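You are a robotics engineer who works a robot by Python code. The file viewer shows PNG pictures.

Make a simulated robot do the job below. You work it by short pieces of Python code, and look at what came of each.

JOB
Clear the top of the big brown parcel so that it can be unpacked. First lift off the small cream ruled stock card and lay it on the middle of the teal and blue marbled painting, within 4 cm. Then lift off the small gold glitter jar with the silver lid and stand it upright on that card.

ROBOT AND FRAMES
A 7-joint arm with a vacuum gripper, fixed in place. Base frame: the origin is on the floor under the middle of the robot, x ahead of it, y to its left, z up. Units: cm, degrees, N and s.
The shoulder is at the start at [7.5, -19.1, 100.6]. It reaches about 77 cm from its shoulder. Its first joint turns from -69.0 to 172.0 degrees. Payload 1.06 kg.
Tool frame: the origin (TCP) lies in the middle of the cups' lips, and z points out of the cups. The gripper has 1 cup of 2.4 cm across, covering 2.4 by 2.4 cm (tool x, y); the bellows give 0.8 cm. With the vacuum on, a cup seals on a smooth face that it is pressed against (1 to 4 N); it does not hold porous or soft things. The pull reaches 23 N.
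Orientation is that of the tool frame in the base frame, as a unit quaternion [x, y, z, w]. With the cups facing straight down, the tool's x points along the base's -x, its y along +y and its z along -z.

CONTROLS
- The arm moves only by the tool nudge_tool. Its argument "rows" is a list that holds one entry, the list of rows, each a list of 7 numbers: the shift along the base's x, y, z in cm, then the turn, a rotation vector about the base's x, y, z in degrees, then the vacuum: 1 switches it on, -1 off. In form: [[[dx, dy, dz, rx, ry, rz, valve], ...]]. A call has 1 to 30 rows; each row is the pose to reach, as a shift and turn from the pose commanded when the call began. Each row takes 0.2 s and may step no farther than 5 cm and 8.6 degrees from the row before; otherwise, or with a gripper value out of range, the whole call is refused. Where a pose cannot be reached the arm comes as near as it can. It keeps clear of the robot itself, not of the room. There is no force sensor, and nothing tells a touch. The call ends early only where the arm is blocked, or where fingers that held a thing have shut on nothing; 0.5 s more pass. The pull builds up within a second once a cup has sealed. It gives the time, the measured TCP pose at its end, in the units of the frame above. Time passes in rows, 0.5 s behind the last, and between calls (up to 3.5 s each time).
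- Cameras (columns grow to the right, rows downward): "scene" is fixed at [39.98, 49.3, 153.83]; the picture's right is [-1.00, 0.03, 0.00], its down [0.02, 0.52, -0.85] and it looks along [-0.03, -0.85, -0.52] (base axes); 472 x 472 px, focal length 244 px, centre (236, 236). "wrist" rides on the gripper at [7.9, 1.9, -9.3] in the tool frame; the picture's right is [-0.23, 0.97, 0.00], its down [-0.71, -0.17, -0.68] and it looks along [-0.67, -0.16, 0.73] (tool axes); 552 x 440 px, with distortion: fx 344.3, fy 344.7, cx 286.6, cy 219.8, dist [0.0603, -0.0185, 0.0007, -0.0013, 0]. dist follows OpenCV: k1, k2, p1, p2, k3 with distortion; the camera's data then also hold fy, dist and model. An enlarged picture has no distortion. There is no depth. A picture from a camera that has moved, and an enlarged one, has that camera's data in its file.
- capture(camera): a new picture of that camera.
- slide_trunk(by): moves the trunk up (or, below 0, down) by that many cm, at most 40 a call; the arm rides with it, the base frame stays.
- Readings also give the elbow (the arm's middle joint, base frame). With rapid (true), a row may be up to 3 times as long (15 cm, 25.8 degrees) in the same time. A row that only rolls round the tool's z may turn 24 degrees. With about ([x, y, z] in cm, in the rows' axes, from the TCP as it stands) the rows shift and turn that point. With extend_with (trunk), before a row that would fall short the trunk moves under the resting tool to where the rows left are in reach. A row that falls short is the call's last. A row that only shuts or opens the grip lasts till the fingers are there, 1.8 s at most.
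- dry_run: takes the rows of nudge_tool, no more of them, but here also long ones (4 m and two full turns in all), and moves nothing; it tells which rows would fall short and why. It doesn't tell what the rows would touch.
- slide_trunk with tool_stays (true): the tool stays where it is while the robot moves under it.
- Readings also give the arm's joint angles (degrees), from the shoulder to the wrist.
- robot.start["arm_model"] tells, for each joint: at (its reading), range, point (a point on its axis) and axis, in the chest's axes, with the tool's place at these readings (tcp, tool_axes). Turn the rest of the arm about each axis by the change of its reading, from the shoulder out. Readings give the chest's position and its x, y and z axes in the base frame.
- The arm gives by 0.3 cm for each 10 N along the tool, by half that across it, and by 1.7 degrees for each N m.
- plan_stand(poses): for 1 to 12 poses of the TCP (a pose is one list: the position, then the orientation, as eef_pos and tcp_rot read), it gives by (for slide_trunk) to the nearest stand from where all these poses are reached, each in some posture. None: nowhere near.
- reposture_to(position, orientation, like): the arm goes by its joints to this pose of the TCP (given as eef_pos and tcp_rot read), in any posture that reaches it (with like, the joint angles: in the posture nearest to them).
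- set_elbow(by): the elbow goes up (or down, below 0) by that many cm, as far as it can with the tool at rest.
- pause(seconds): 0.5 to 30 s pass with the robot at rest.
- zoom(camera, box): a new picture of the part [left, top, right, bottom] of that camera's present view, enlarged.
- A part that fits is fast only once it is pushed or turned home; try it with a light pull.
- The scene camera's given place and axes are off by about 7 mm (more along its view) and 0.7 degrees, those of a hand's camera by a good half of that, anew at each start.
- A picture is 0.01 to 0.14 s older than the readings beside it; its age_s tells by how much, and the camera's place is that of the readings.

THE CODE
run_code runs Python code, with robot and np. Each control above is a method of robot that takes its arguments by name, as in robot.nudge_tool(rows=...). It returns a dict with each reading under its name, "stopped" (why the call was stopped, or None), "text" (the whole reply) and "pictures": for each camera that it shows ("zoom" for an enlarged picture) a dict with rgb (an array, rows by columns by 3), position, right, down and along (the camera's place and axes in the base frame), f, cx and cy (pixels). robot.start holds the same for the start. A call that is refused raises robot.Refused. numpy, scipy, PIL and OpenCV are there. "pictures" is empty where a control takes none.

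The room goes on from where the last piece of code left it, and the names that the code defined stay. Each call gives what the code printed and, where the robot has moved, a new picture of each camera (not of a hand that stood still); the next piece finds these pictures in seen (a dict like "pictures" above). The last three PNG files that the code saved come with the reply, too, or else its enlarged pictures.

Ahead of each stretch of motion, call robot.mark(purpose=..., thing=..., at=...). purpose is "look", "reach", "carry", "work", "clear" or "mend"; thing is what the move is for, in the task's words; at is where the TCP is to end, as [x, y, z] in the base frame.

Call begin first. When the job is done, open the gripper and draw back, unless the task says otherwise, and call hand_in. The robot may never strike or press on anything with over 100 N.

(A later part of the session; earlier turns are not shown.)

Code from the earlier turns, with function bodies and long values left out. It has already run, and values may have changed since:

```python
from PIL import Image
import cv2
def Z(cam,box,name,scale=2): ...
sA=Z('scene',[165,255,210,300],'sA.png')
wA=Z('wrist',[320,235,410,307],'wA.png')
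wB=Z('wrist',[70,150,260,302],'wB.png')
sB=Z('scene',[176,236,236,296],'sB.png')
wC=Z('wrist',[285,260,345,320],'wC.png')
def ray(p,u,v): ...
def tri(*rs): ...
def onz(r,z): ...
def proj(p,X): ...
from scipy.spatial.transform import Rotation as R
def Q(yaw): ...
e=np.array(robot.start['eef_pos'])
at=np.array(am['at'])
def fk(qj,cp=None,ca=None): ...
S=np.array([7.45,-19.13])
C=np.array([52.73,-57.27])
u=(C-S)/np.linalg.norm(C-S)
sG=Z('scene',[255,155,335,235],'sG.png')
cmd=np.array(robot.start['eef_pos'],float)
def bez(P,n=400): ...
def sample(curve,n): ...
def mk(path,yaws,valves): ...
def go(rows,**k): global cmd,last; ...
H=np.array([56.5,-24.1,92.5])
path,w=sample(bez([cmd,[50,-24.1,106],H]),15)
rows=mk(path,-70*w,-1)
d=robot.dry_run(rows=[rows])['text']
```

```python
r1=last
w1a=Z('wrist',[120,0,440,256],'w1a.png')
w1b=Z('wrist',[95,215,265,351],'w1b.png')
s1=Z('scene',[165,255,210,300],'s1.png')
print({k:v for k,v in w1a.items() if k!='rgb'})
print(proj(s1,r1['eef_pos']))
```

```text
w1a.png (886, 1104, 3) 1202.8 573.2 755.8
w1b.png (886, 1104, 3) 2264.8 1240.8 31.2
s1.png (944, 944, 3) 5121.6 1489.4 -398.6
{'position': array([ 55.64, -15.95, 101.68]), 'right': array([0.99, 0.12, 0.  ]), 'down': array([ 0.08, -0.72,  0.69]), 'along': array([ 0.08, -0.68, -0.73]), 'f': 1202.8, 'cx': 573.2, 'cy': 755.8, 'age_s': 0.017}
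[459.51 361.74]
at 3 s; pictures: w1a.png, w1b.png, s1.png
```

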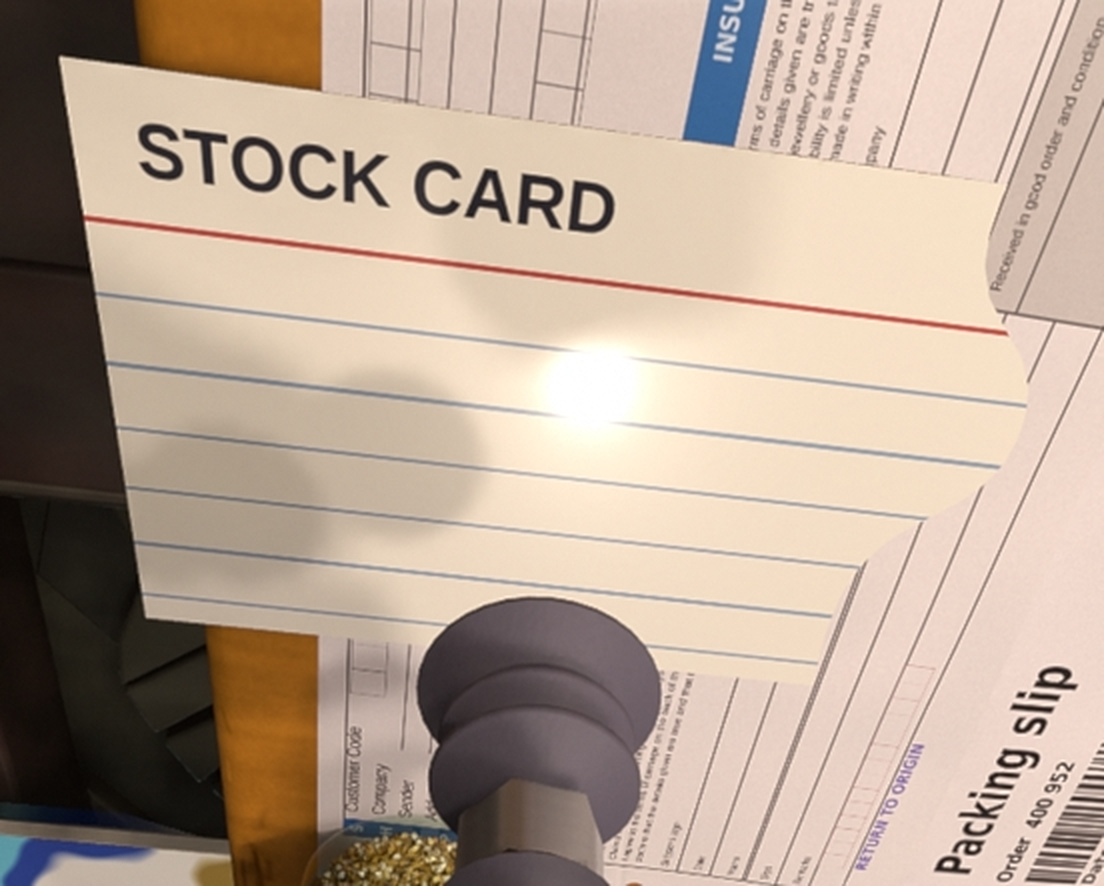

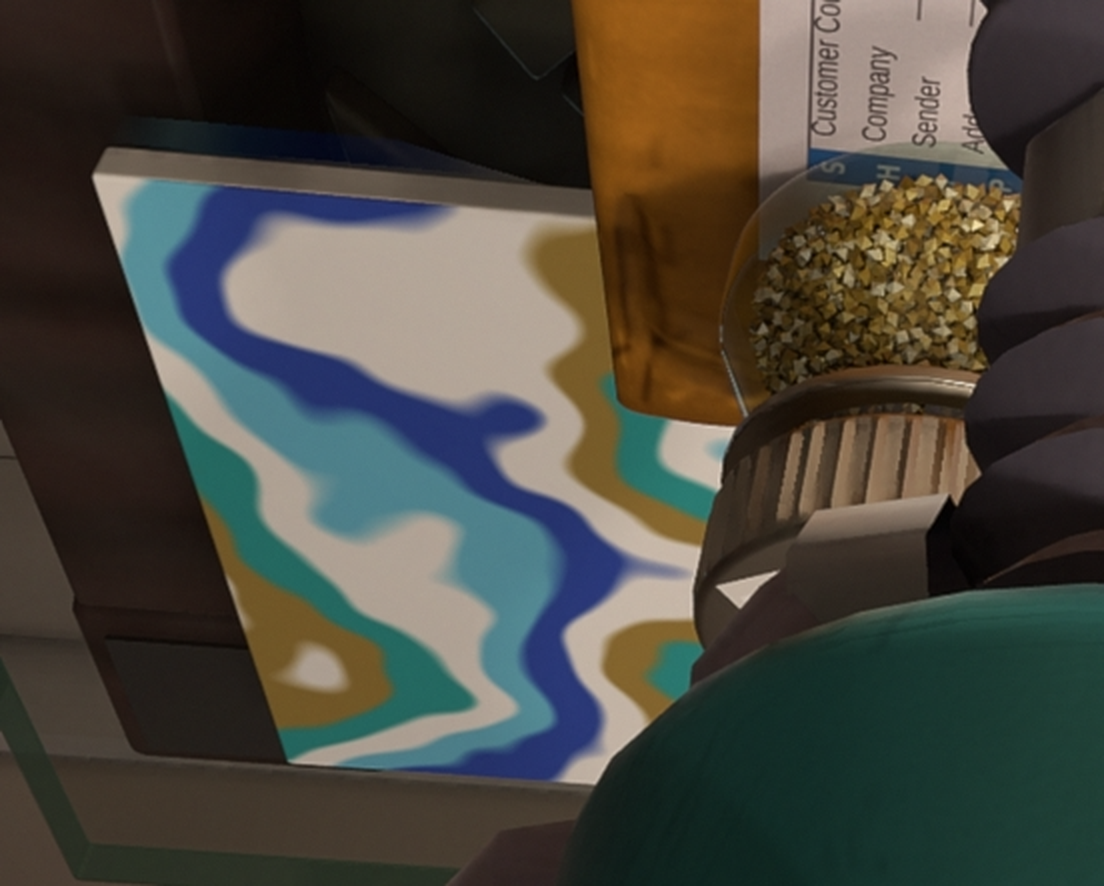

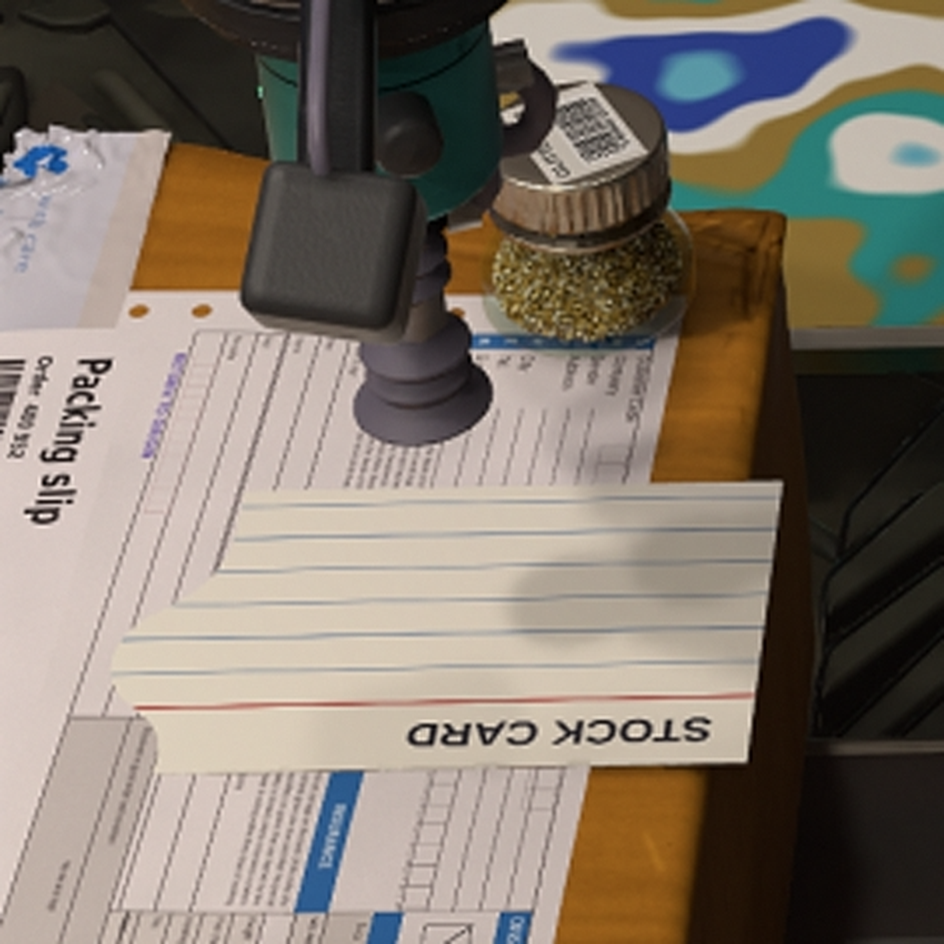

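```python
from scipy.optimize import least_squares
from scipy.ndimage import map_coordinates
w1c=Z('wrist',[230,165,325,241],'w1c.png')
def lip_edges(p,c,angs,r0,r1):
    g=p['rgb'].astype(float).mean(2);out=[]
    for a in angs:
        rr=np.arange(r0,r1,0.25);xs=c[0]+rr*np.cos(a);ys=c[1]+rr*np.sin(a)
        v=map_coordinates(g,[ys,xs],order=1);dv=np.convolve(np.gradient(v),np.ones(9)/9,'same');i=np.argmax(dv)
        out.append((xs[i]+.5,ys[i]+.5))
    return np.array(out)
c=proj(w1c,onz(ray(w1a,540,692),92.56));print(c)
E=lip_edges(w1c,c,np.radians(np.arange(170,372,10)),250,470)
im=w1c['rgb'].copy()
for x,y in E: cv2.circle(im,(int(x),int(y)),4,(255,0,0),-1)
Image.fromarray(im).save('w1c.png')
obs={
'c1':[('s',sA,782,481),('w',wA,164,269),('w',w1a,146,617)],
'c2':[('s',sA,747,762),('w',wA,822,175),('w',w1a,60,56)],
'rn':[('s',sA,755,695),('w',wA,672,197),('w',w1a,85,217)],
'rf':[('s',sA,135,708),('w',wA,725,749),('w',w1a,1007,333)],
'b5':[('s',sA,122,640),('w',wA,590,790),('w',w1a,1000,467)],
'b1':[('s',sA,243,506),('w',wA,306,757),('w',w1a,817,663)],
'p1':[('s',sB,838,182),('w',wB,88,262),('w',w1b,289,763)],
'p2':[('s',sB,844,538),('w',wB,736,133),('w',w1b,94,174)],
'p2b':[('s',sB,844,553),('w',wB,739,120),('w',w1b,107,148)],
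'p4':[('s',sB,141,193),('w',wB,503,776)],
'blob':[('s',sA,700,76),('w',wB,655,586)],
'blob2':[('s',sA,914,154),('w',wB,680,450)],
'labG':[('s',sA,556,185),('w',wC,517,622)],
'lab2':[('s',sA,646,150),('w',wC,388,535),('w',w1b,716,587)],
'hole':[('s',sA,202,311),('w',wC,504,696)],
}
known=[('s',sG,353.5,839,np.array(robot.start['eef_pos'])),('s',s1,423,402,np.array(r1['eef_pos']))]
def corr(p,d):
    M=np.stack([p['right'],p['down'],p['along']],1);q=dict(p)
    q['position']=np.array(p['position'])+M@d[:3];M2=M@R.from_rotvec(np.radians(d[3:])).as_matrix()
    q['right'],q['down'],q['along']=M2.T;return q
def BA():
    global DS,DW,XP
    names=list(obs);X0=np.array([tri(*[ray(p,u,v) for _,p,u,v in obs[n]])[0] for n in names])
    keys=sorted({tuple(p['position']) for n in names for k,p,_,_ in obs[n] if k=='w'})
    nk=len(keys)
    def res(x):
        D={'s':x[:6],'w':x[6:12]};N=x[12:12+6*nk].reshape(-1,6);X=x[12+6*nk:].reshape(-1,3)
        r=[x[:6]/[.5,.5,.8,.5,.5,.5],x[6:12]/[.3,.3,.4,.3,.3,.3],(N/[.04,.04,.04,.06,.06,.06]).ravel()]
        for n,Xi in zip(names,X):
            for k,p,u,v in obs[n]:
                d=D[k]+(N[keys.index(tuple(p['position']))] if k=='w' else 0)
                r.append((proj(corr(p,d),Xi)-[u,v])/2)
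        for k,p,u,v,Xi in known: r.append((proj(corr(p,D[k]),Xi)-[u,v])/3)
        pc=corr(w1c,D['w']);t=np.array(r1['eef_pos'])
        r.append(np.array([(np.linalg.norm(onz(ray(pc,*ee),t[2]+0.02)-t)-1.2)/0.04 for ee in E]))
        return np.concatenate(r)
    s=least_squares(res,np.r_[np.zeros(12+6*nk),X0.ravel()],loss='soft_l1')
    DS,DW=s.x[:6],s.x[6:12];XP=dict(zip(names,s.x[12+6*nk:].reshape(-1,3)))
    sd=np.sqrt(np.diag(np.linalg.inv(s.jac.T@s.jac)))[12+6*nk:].reshape(-1,3)
    print('cost',s.cost,DS,DW,np.abs(s.fun).max())
    for n,x in zip(names,sd): print(n,XP[n],x)
BA()
```

```text
w1c.png (886, 1104, 3) 4006.0 657.0 637.6
[546.57 425.34]
cost 10.42869936444627 [ 0.49 -0.23  1.79  0.17 -0.14 -0.23] [ 0.24  0.29  0.28  0.29 -0.24 -0.77] 2.5576553725476474
c1 [ 50.68 -27.98  87.05] [0.04 0.08 0.1 ]
c2 [ 50.66 -20.39  87.08] [0.05 0.08 0.1 ]
rn [ 50.67 -22.09  87.08] [0.04 0.08 0.09]
rf [ 61.92 -22.08  87.06] [0.06 0.09 0.12]
b5 [ 62.51 -23.9   87.05] [0.06 0.1  0.12]
b1 [ 60.93 -27.53  87.05] [0.05 0.09 0.11]
p1 [ 39.7  -66.61  75.44] [0.11 0.13 0.2 ]
p2 [ 39.66 -46.69  75.44] [0.07 0.09 0.15]
p2b [ 39.65 -46.71  74.82] [0.07 0.09 0.15]
p4 [ 64.58 -66.57  75.41] [0.16 0.2  0.25]
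blob [ 56.06 -56.58  75.48] [0.11 0.15 0.2 ]
blob2 [ 50.45 -53.18  75.49] [0.1  0.14 0.2 ]
labG [ 55.15 -32.03  91.21] [0.06 0.08 0.11]
lab2 [ 53.46 -32.99  91.19] [0.04 0.08 0.1 ]
hole [ 62.78 -33.39  87.06] [0.07 0.1  0.13]
at 3 s; pictures: w1c.png
```

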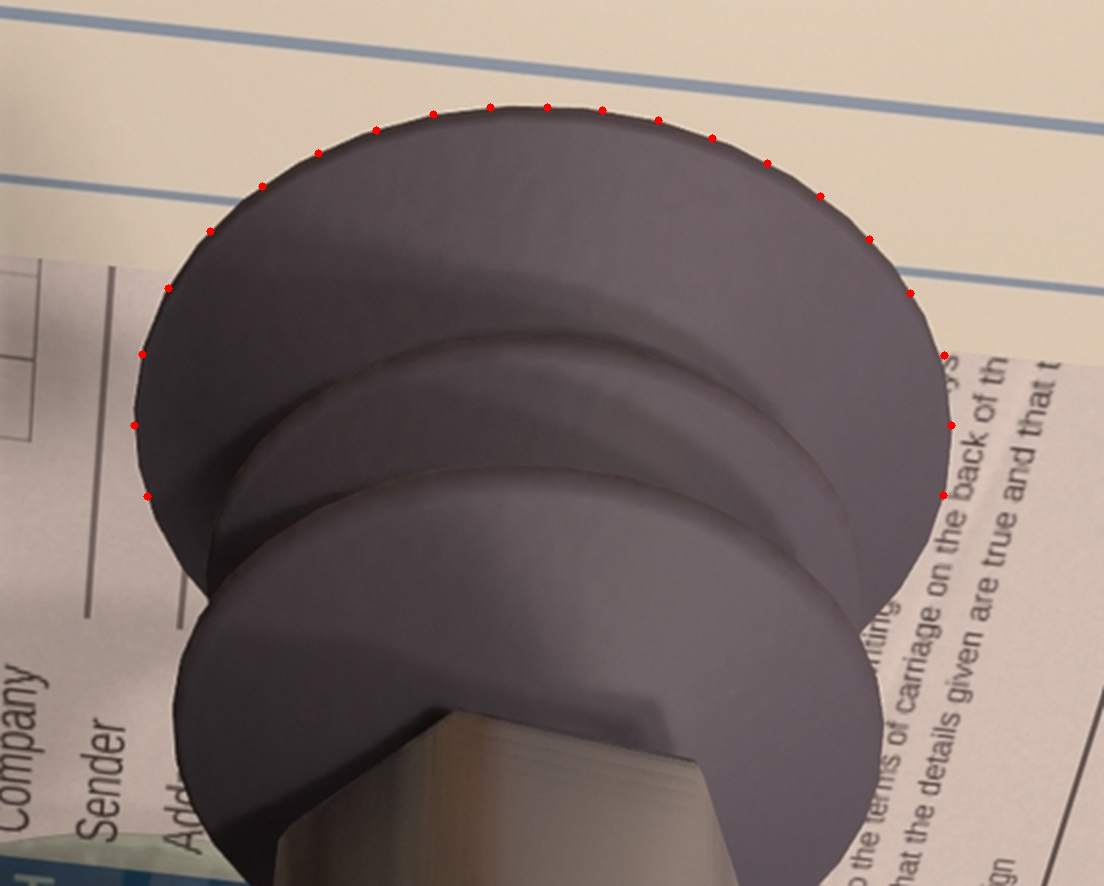

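```python
G=np.array([56.1,-24.1,86.45])
path,w=sample(bez([cmd,[56.1,-24.1,89],G]),7)
path=np.vstack([path,G,G])
rows=mk(path,0,[-1]*6+[1]*3)
d=robot.dry_run(rows=[rows])['text'];print(d)
if 'every row' in d:
    robot.mark(purpose='reach',thing='small cream ruled stock card',at=list(G))
    r2=go(rows)
    w2a=Z('wrist',[20,20,540,436],'w2a.png')
    w2c=Z('wrist',[230,165,325,241],'w2c.png')
    s2=Z('scene',[165,255,210,300],'s2.png')
```

```text
every row is in reach
t: 5.3
eef_pos: [56.06, -24.15, 86.83]
tcp_rot: [0.576, 0.817, -0.002, 0.002]
joint angles: [-28.6, 143.7, 43.6, 67.0, -57.2, 75.0, -92.8]
elbow: [30.81, -35.49, 110.71]
joints allow a turn about the tool's z of: [260.0, -80.0]
trunk travel left (down, up): [-29.9, 19.4]
chest position: [5.78, 0.01, 101.58]
chest axes: [[0.8386, 0.0, -0.5448], [0.0, 1.0, -0.0001], [0.5448, 0.0001, 0.8386]] None
cmd [ 56.1  -24.1   86.45]
w2a.png (886, 1104, 3) 748.0 563.8 426.4
w2c.png (886, 1104, 3) 4006.0 657.0 637.6
s2.png (944, 944, 3) 5121.6 1489.4 -398.6
at 5 s; pictures: scene, wrist, w2a.png, w2c.png, s2.png
```

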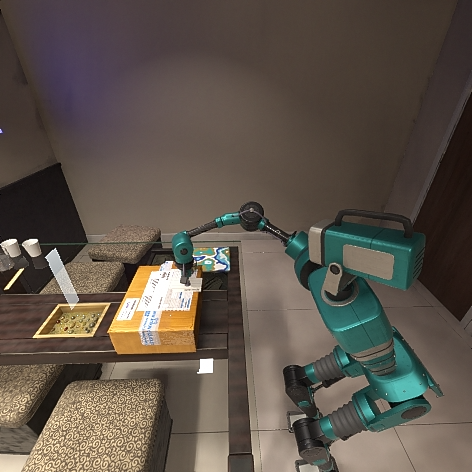

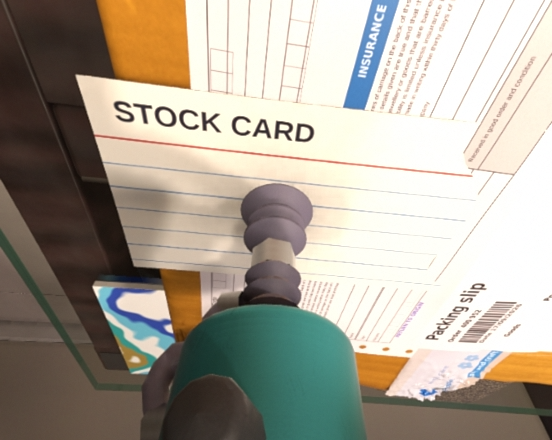

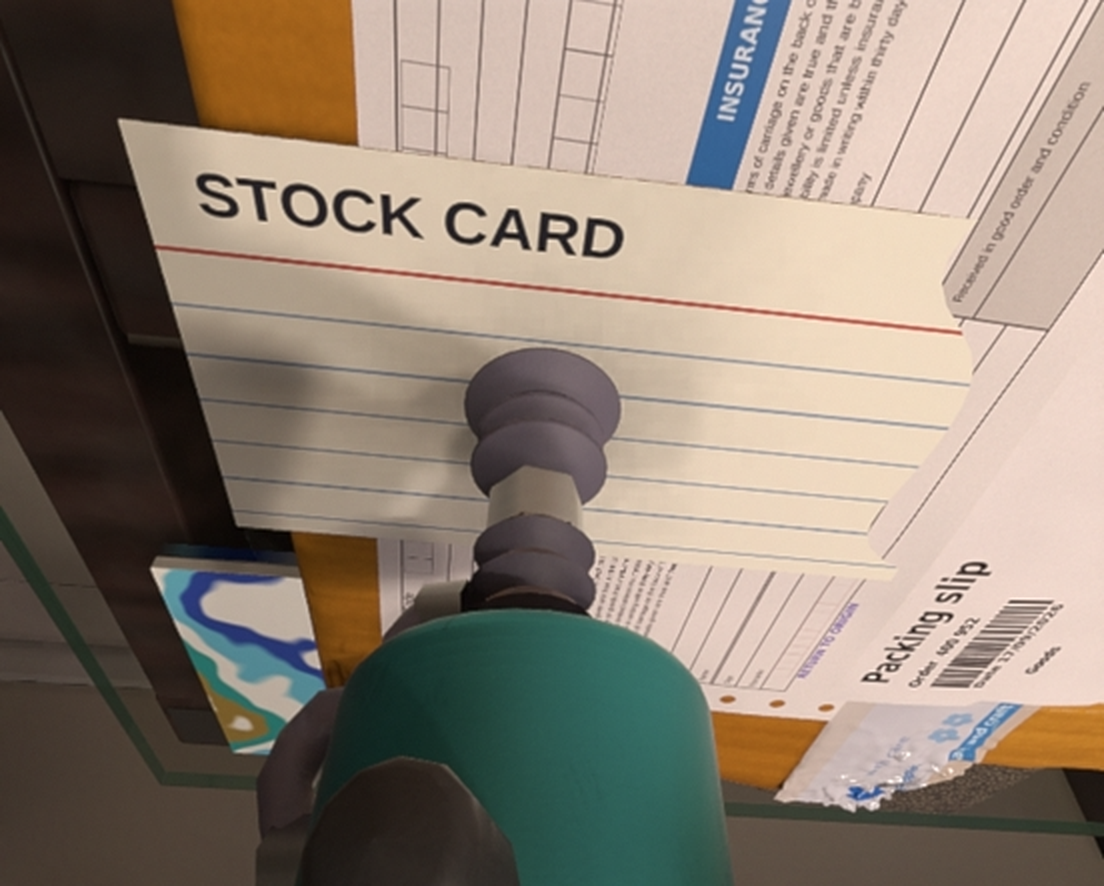

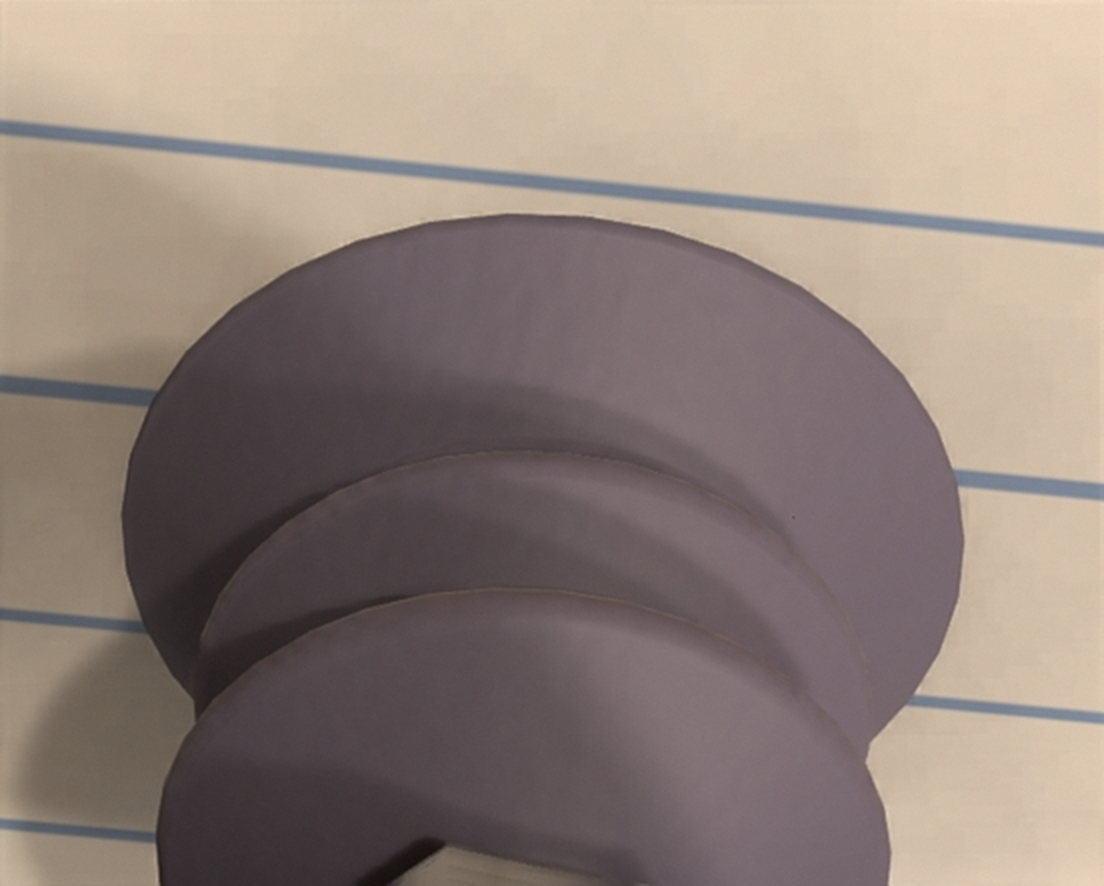

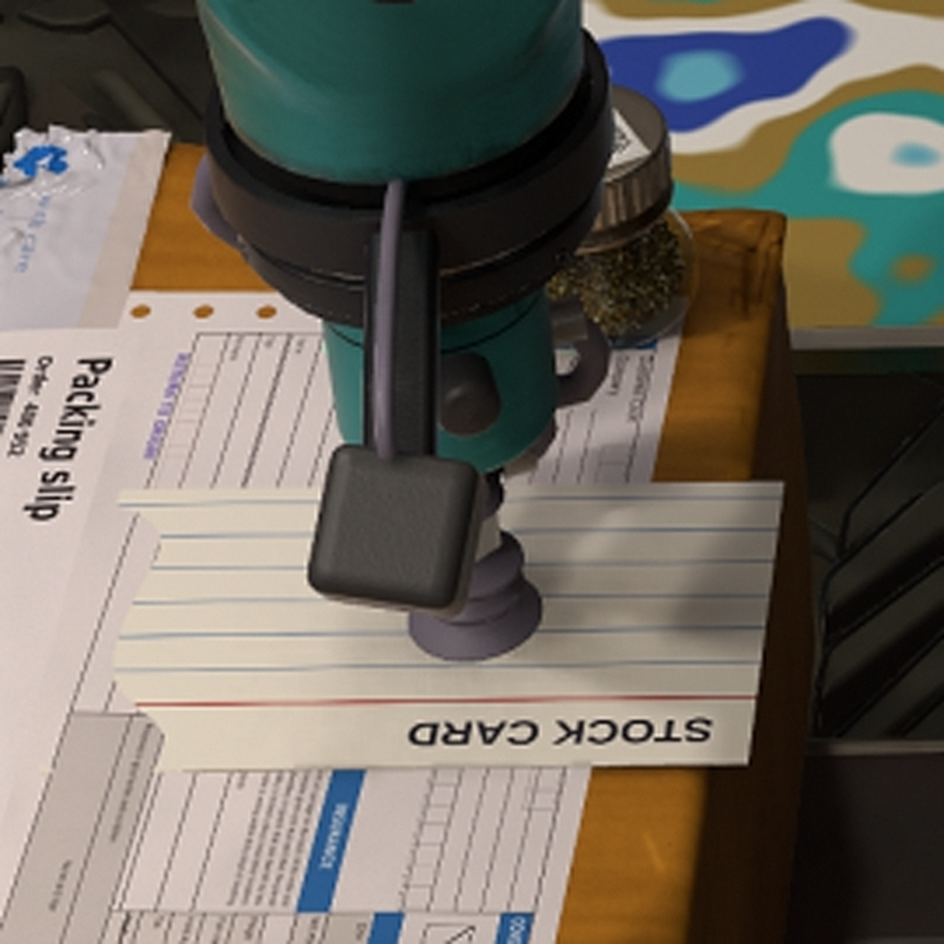

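```python
print(w2a['position'],w2a['position']-np.array(r2['eef_pos']),w1a['position']-np.array(r1['eef_pos']),wA['position']-e)
def comp(p,r):
    pc=corr(p,DW);t=np.array(r['eef_pos']);Rt=R.from_quat(r['tcp_rot']).as_matrix()
    Ee=lip_edges(p,(545,480),np.radians(np.arange(180,362,10)),200,480)
    f=lambda x:[np.linalg.norm(onz(ray(pc,*ee),t[2]+x[0]+0.02)-(t-Rt[:,2]*x[0]))-1.2 for ee in Ee]
    s=least_squares(f,[0.2],loss='soft_l1',f_scale=0.02);return s.x[0],np.median(np.abs(s.fun))
print(comp(w1c,r1),comp(w2c,r2))
pc=corr(w2a,DW)
for n,uv in [('c2',(118,118)),('c1',(236,525)),('rn',(156,246)),('p2',(150,567))]:
    print(n,proj(pc,XP[n]),uv,tri(ray(pc,*uv),*[ray(corr(p,DW if k=='w' else DS),a,b) for k,p,a,b in obs[n]]))
dif=np.abs(s2['rgb'].astype(int)-s1['rgb'].astype(int)).astype(np.uint8)
Image.fromarray(np.dstack([s1['rgb'].mean(2),s2['rgb'].mean(2),s2['rgb'].mean(2)]).astype(np.uint8)).save('dif.png')
s2b=Z('scene',[125,255,205,335],'s2b.png')
```

```text
[ 55.15 -16.2   96.01] [-0.91  7.95  9.18] [-0.78  8.09  9.12] [-7.93  1.76  9.23]
(np.float64(0.002460533653670047), np.float64(0.002136993474130877)) (np.float64(0.7167759266327514), np.float64(0.08890380768383688))
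c2 [131.04 104.77] (118, 118) (array([ 50.61, -20.42,  87.13]), [np.float64(0.14575048953033815), np.float64(0.07619341632768437), np.float64(0.01252376086119764), np.float64(0.07556209560759743)])
c1 [246.   517.66] (236, 525) (array([ 50.63, -27.97,  87.12]), [np.float64(0.1330589521735946), np.float64(0.07545006177671457), np.float64(0.041353695282197456), np.float64(0.06970211416774649)])
rn [167.24 234.78] (156, 246) (array([ 50.63, -22.11,  87.14]), [np.float64(0.13686259244534796), np.float64(0.06659194404872829), np.float64(0.022538357503812896), np.float64(0.07604568951377554)])
p2 [152.71 563.63] (150, 567) (array([ 39.63, -46.66,  75.52]), [np.float64(0.11542296747362077), np.float64(0.06620274266099047), np.float64(0.01712155086968156), np.float64(0.0610151133330729)])
s2b.png (944, 944, 3) 2880.8 1309.8 -224.2
at 5 s; pictures: dif.png, s2b.png
```

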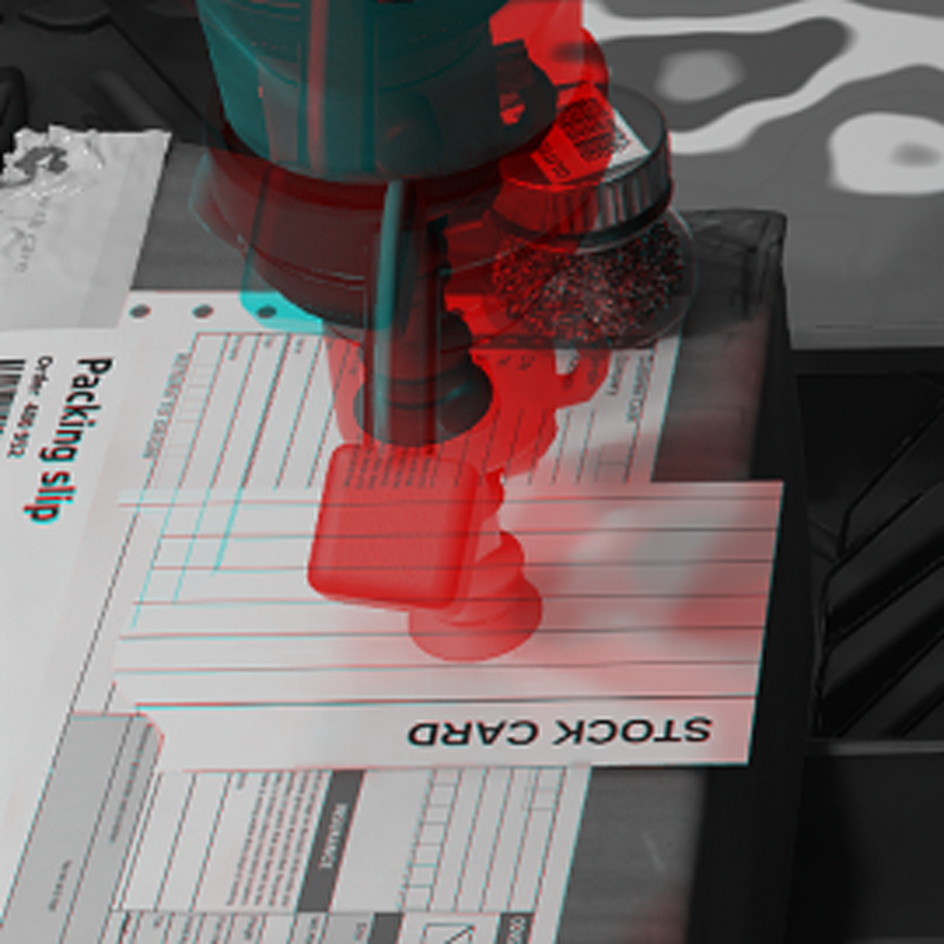

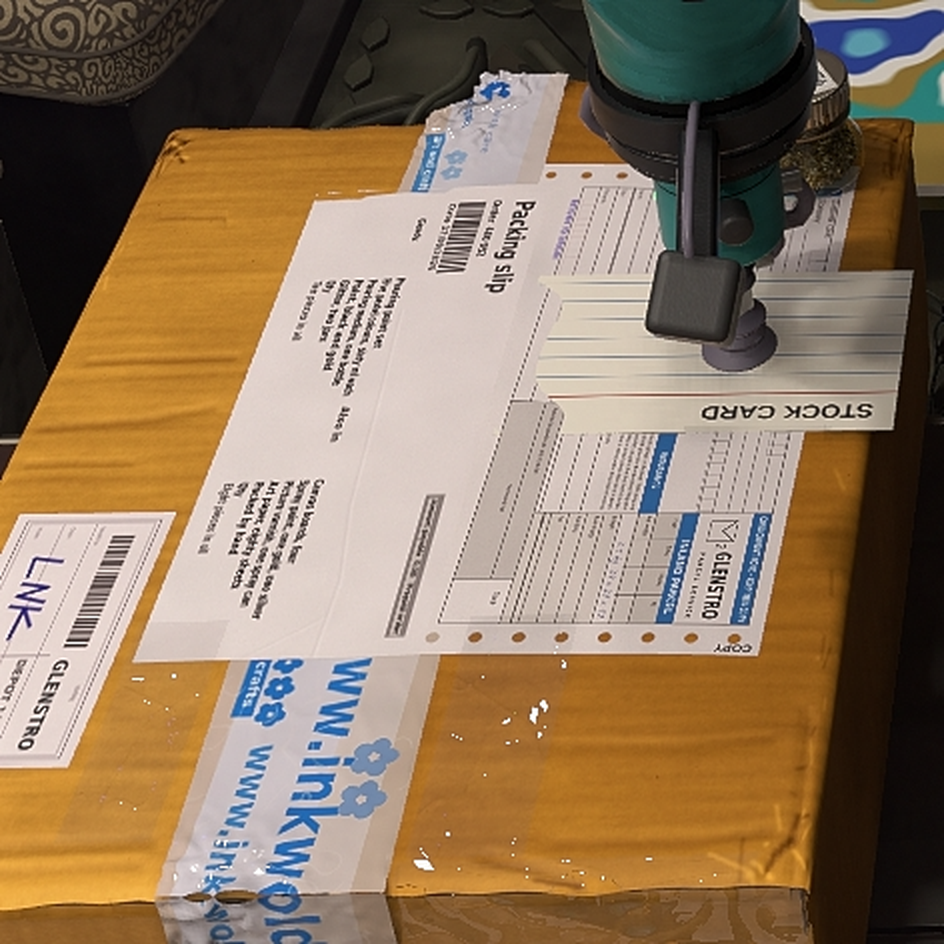

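```python
for n,uv in [('c2',(118,118)),('c1',(236,525)),('rn',(156,246)),('p2',(150,567)),('p1',(232,751))]:
    obs[n].append(('w',w2a,*uv))
BA()
U=np.array([55.0,-24.6,94.5])
path,w=sample(bez([cmd,[56.1,-24.1,91],U]),7)
rows=mk(path,0,1)
d=robot.dry_run(rows=[rows])['text'];print(d)
if 'every row' in d:
    robot.mark(purpose='carry',thing='small cream ruled stock card',at=[50.7,-56.1,75.6])
    r3=go(rows)
    w3a=Z('wrist',[20,20,540,436],'w3a.png')
    w3c=Z('wrist',[230,165,325,241],'w3c.png')
    s3=Z('scene',[155,245,215,305],'s3.png')
```

```text
cost 15.514586426830697 [ 0.42 -0.16  1.92  0.22 -0.1  -0.22] [ 0.25  0.28  0.33  0.25 -0.31 -0.76] 2.6305764841020784
c1 [ 50.64 -28.03  87.08] [0.05 0.08 0.09]
c2 [ 50.64 -20.46  87.1 ] [0.05 0.09 0.09]
rn [ 50.65 -22.16  87.1 ] [0.05 0.09 0.09]
rf [ 61.88 -22.15  87.08] [0.06 0.1  0.11]
b5 [ 62.48 -23.96  87.06] [0.06 0.11 0.11]
b1 [ 60.89 -27.59  87.07] [0.06 0.1  0.11]
p1 [ 39.66 -66.59  75.52] [0.11 0.13 0.18]
p2 [ 39.63 -46.71  75.51] [0.07 0.09 0.14]
p2b [ 39.62 -46.73  74.89] [0.07 0.09 0.14]
p4 [ 64.51 -66.58  75.49] [0.16 0.2  0.24]
blob [ 56.   -56.6   75.55] [0.11 0.15 0.19]
blob2 [ 50.4  -53.19  75.56] [0.1  0.14 0.19]
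labG [ 55.12 -32.08  91.22] [0.06 0.09 0.1 ]
lab2 [ 53.43 -33.04  91.21] [0.05 0.08 0.09]
hole [ 62.73 -33.44  87.09] [0.07 0.1  0.12]
every row is in reach
t: 7.0
eef_pos: [54.78, -24.73, 94.41]
tcp_rot: [0.576, 0.817, -0.003, 0.001]
joint angles: [-20.0, 143.3, 43.7, 66.2, -54.9, 83.9, -94.2]
elbow: [29.08, -35.71, 114.05]
joints allow a turn about the tool's z of: [270.0, -80.0]
trunk travel left (down, up): [-29.9, 19.4]
chest position: [5.79, 0.0, 101.58]
chest axes: [[0.8385, 0.0, -0.5449], [0.0, 1.0, 0.0], [0.5449, 0.0, 0.8385]] None
cmd [ 55.  -24.6  94.5]
w3a.png (886, 1104, 3) 748.0 563.8 426.4
w3c.png (886, 1104, 3) 4006.0 657.0 637.6
s3.png (944, 944, 3) 3841.2 1274.4 -141.6
at 7 s; pictures: scene, wrist, w3a.png, w3c.png, s3.png
```

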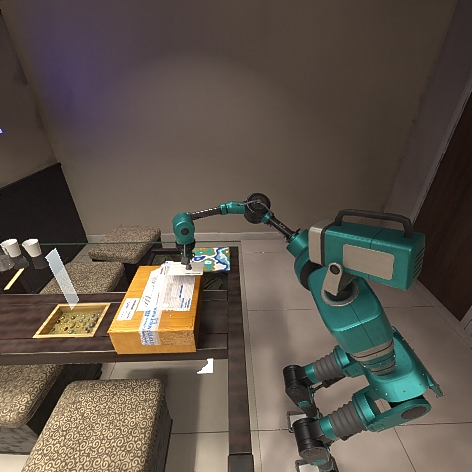

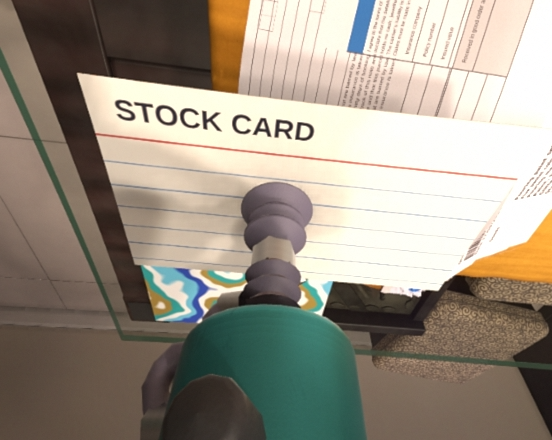

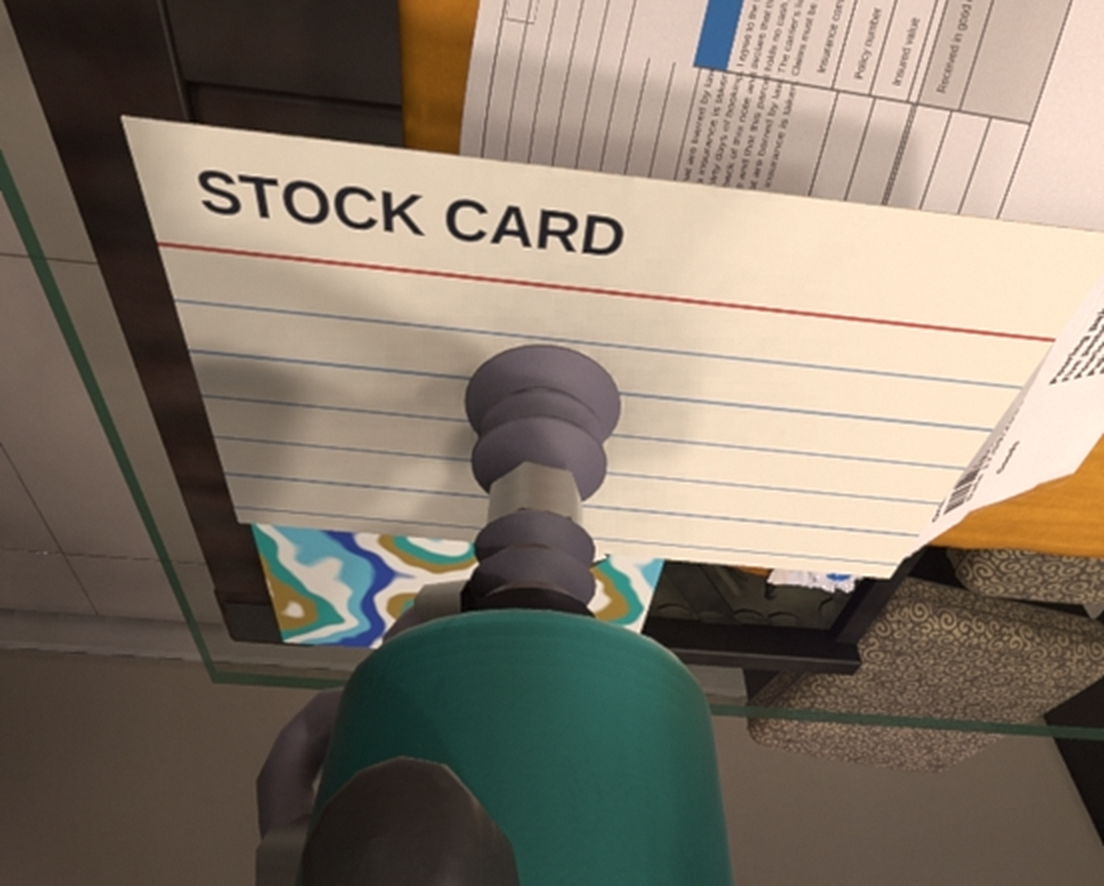

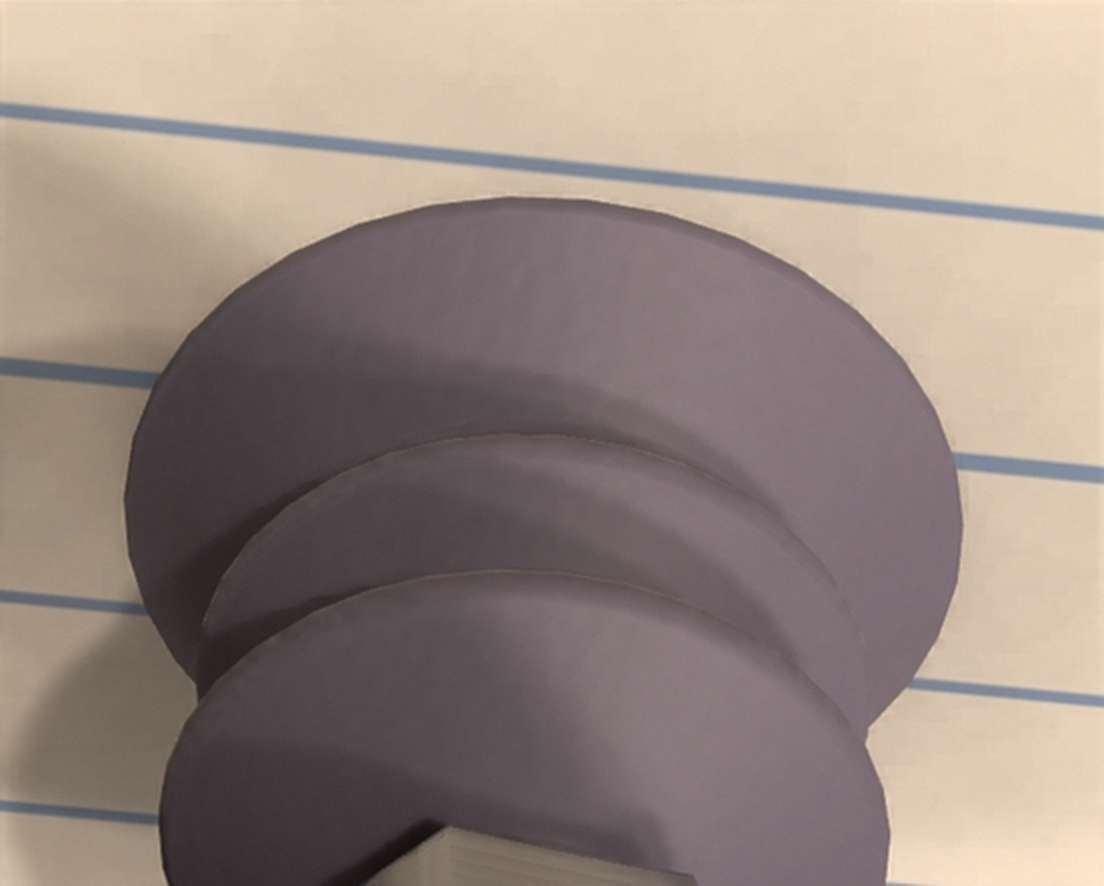

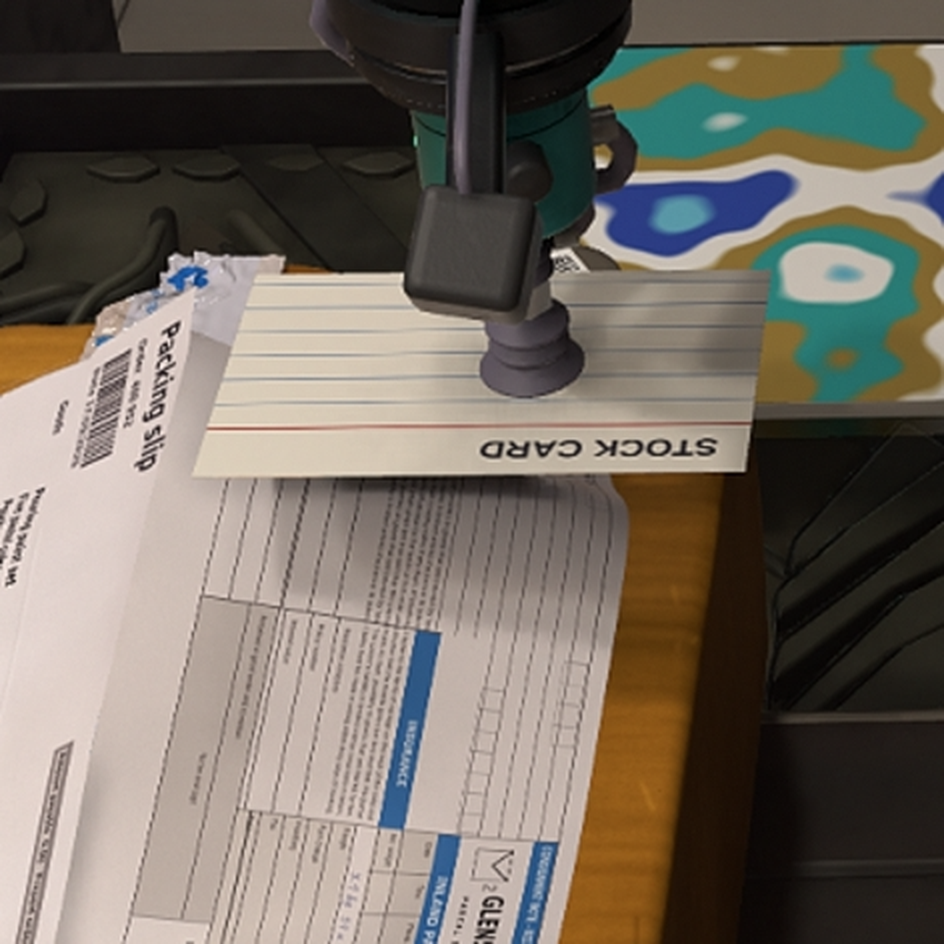

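```python
s3b=Z('scene',[125,250,210,335],'s3b.png')
w3b=Z('wrist',[200,0,552,282],'w3b.png')
w3d=Z('wrist',[400,100,552,320],'w3d.png')
```

```text
s3b.png (944, 944, 3) 2711.4 1232.8 -155.4
w3b.png (886, 1104, 3) 1102.2 275.8 687.8
w3d.png (886, 1104, 3) 1402.4 -33.6 482.2
at 7 s; pictures: s3b.png, w3b.png, w3d.png
```

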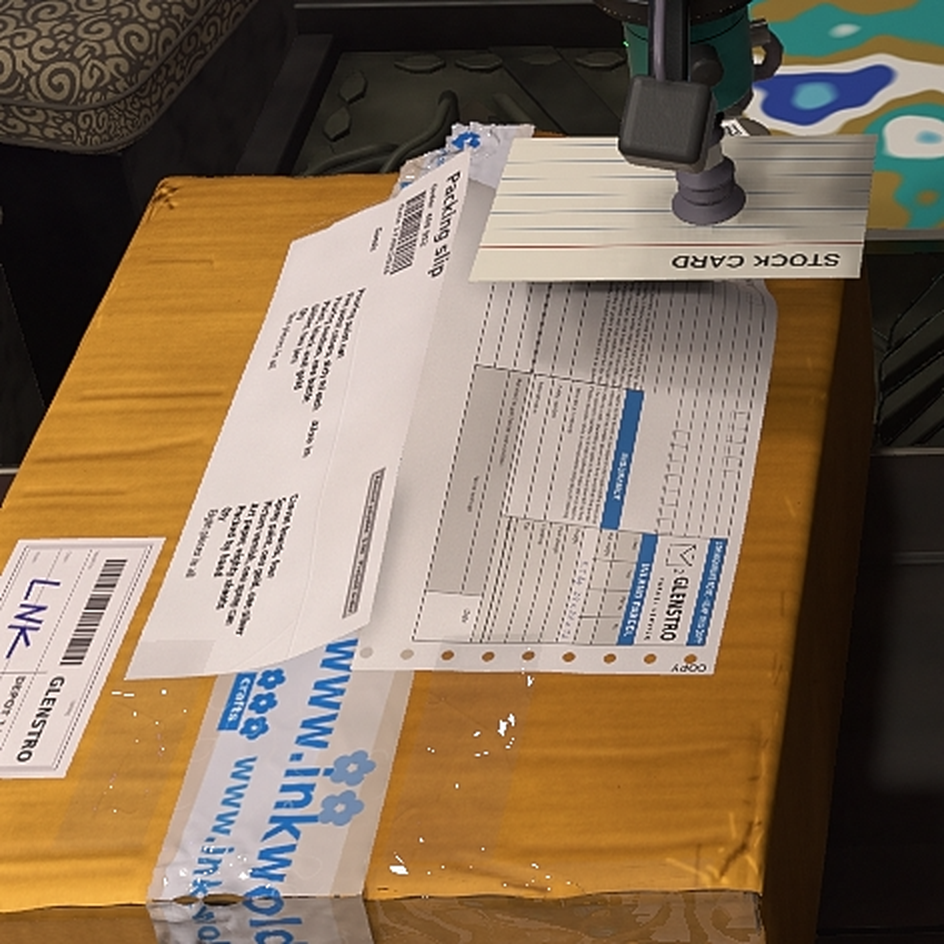

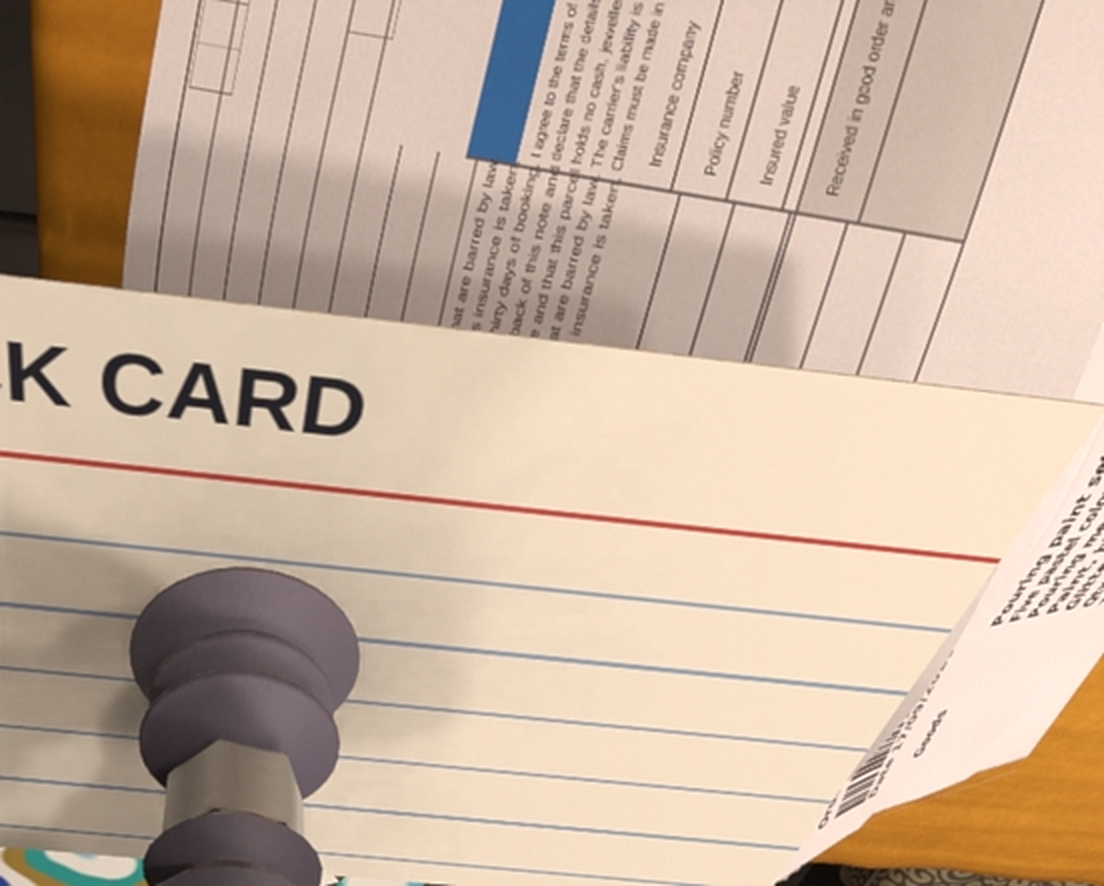

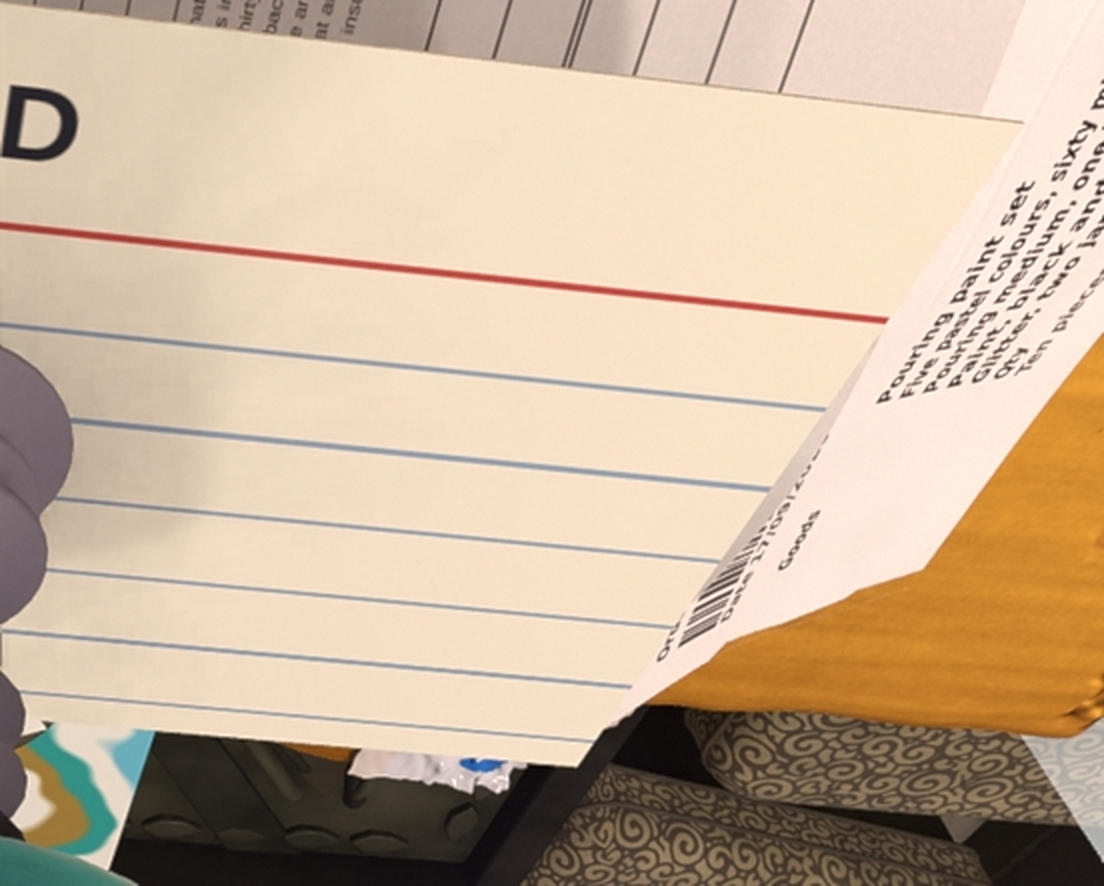

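```python
s3n=Z('scene',[155,245,215,305],'s3n.png')
Image.fromarray(np.dstack([s3['rgb'].mean(2),s3n['rgb'].mean(2),s3n['rgb'].mean(2)]).astype(np.uint8)).save('dif.png')
cs=lambda p:corr(p,DS); cw=lambda p:corr(p,DW)
for n,a,b in [('bar1',(441,632),(467,157)),('bar2',(417,629),(516,164)),('grey',(203,596),(963,241)),('cardc2',(746,471),None)]:
    if b: print(n,tri(ray(cs(s3),*a),ray(cw(w3b),*b)))
print('card',tri(ray(cs(s3),746,471),ray(cw(w3a),121,115)),tri(ray(cs(s3),256,274),ray(cw(w3a),889,578)))
print('copy corner before',onz(ray(cs(s2b),757,655),87.05),'now',onz(ray(cs(s3b),713,674),87.05))
print('last hole before',onz(ray(cs(s2b),432,638),87.05),'now',onz(ray(cs(s3b),366,653),87.05))
print('slip corners before',onz(ray(cs(s2b),133,661),87.05),onz(ray(cs(s2b),315,200),87.05),'now',onz(ray(cs(s3b),125,678),87.05),onz(ray(cs(s3b),292,241),87.05))
print('grey before',onz(ray(cs(sA),72,716),87.05))
Xl=onz(ray(cs(sA),590,84),91.2);print(proj(cs(s3),Xl))
s3j=Z('scene',[165,255,210,300],'s3j.png')
s3k=Z('scene',[183,256,203,286],'s3k.png')
```

```text
s3n.png (944, 944, 3) 3841.2 1274.4 -141.6
bar1 (array([ 56.99, -21.12,  89.73]), [np.float64(0.049247356573287895), np.float64(0.049247356573270056)])
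bar2 (array([ 57.55, -21.09,  89.86]), [np.float64(0.0391020604205422), np.float64(0.03910206042052279)])
grey (array([ 62.38, -20.92,  91.16]), [np.float64(0.024613212643901282), np.float64(0.024613212643913)])
card (array([ 49.45, -20.97,  94.69]), [np.float64(0.0401912936642435), np.float64(0.04019129366423925)]) (array([ 62.24, -28.81,  94.58]), [np.float64(0.0043374753426514406), np.float64(0.0043374753426653175)])
copy corner before [ 53.73 -11.31  87.05] now [ 53.7  -11.23  87.05]
last hole before [ 63.36 -12.22  87.05] now [ 64.66 -12.39  87.05]
slip corners before [ 71.87 -11.6   87.05] [ 72.05 -32.38  87.05] now [ 71.87 -11.59  87.05] [ 72.26 -32.55  87.05]
grey before [ 63.01 -22.    87.05]
[599.6  220.38]
s3j.png (944, 944, 3) 5121.6 1489.4 -398.6
s3k.png (944, 944, 3) 7682.4 1825.0 -629.4
at 7 s; pictures: dif.png, s3j.png, s3k.png
```

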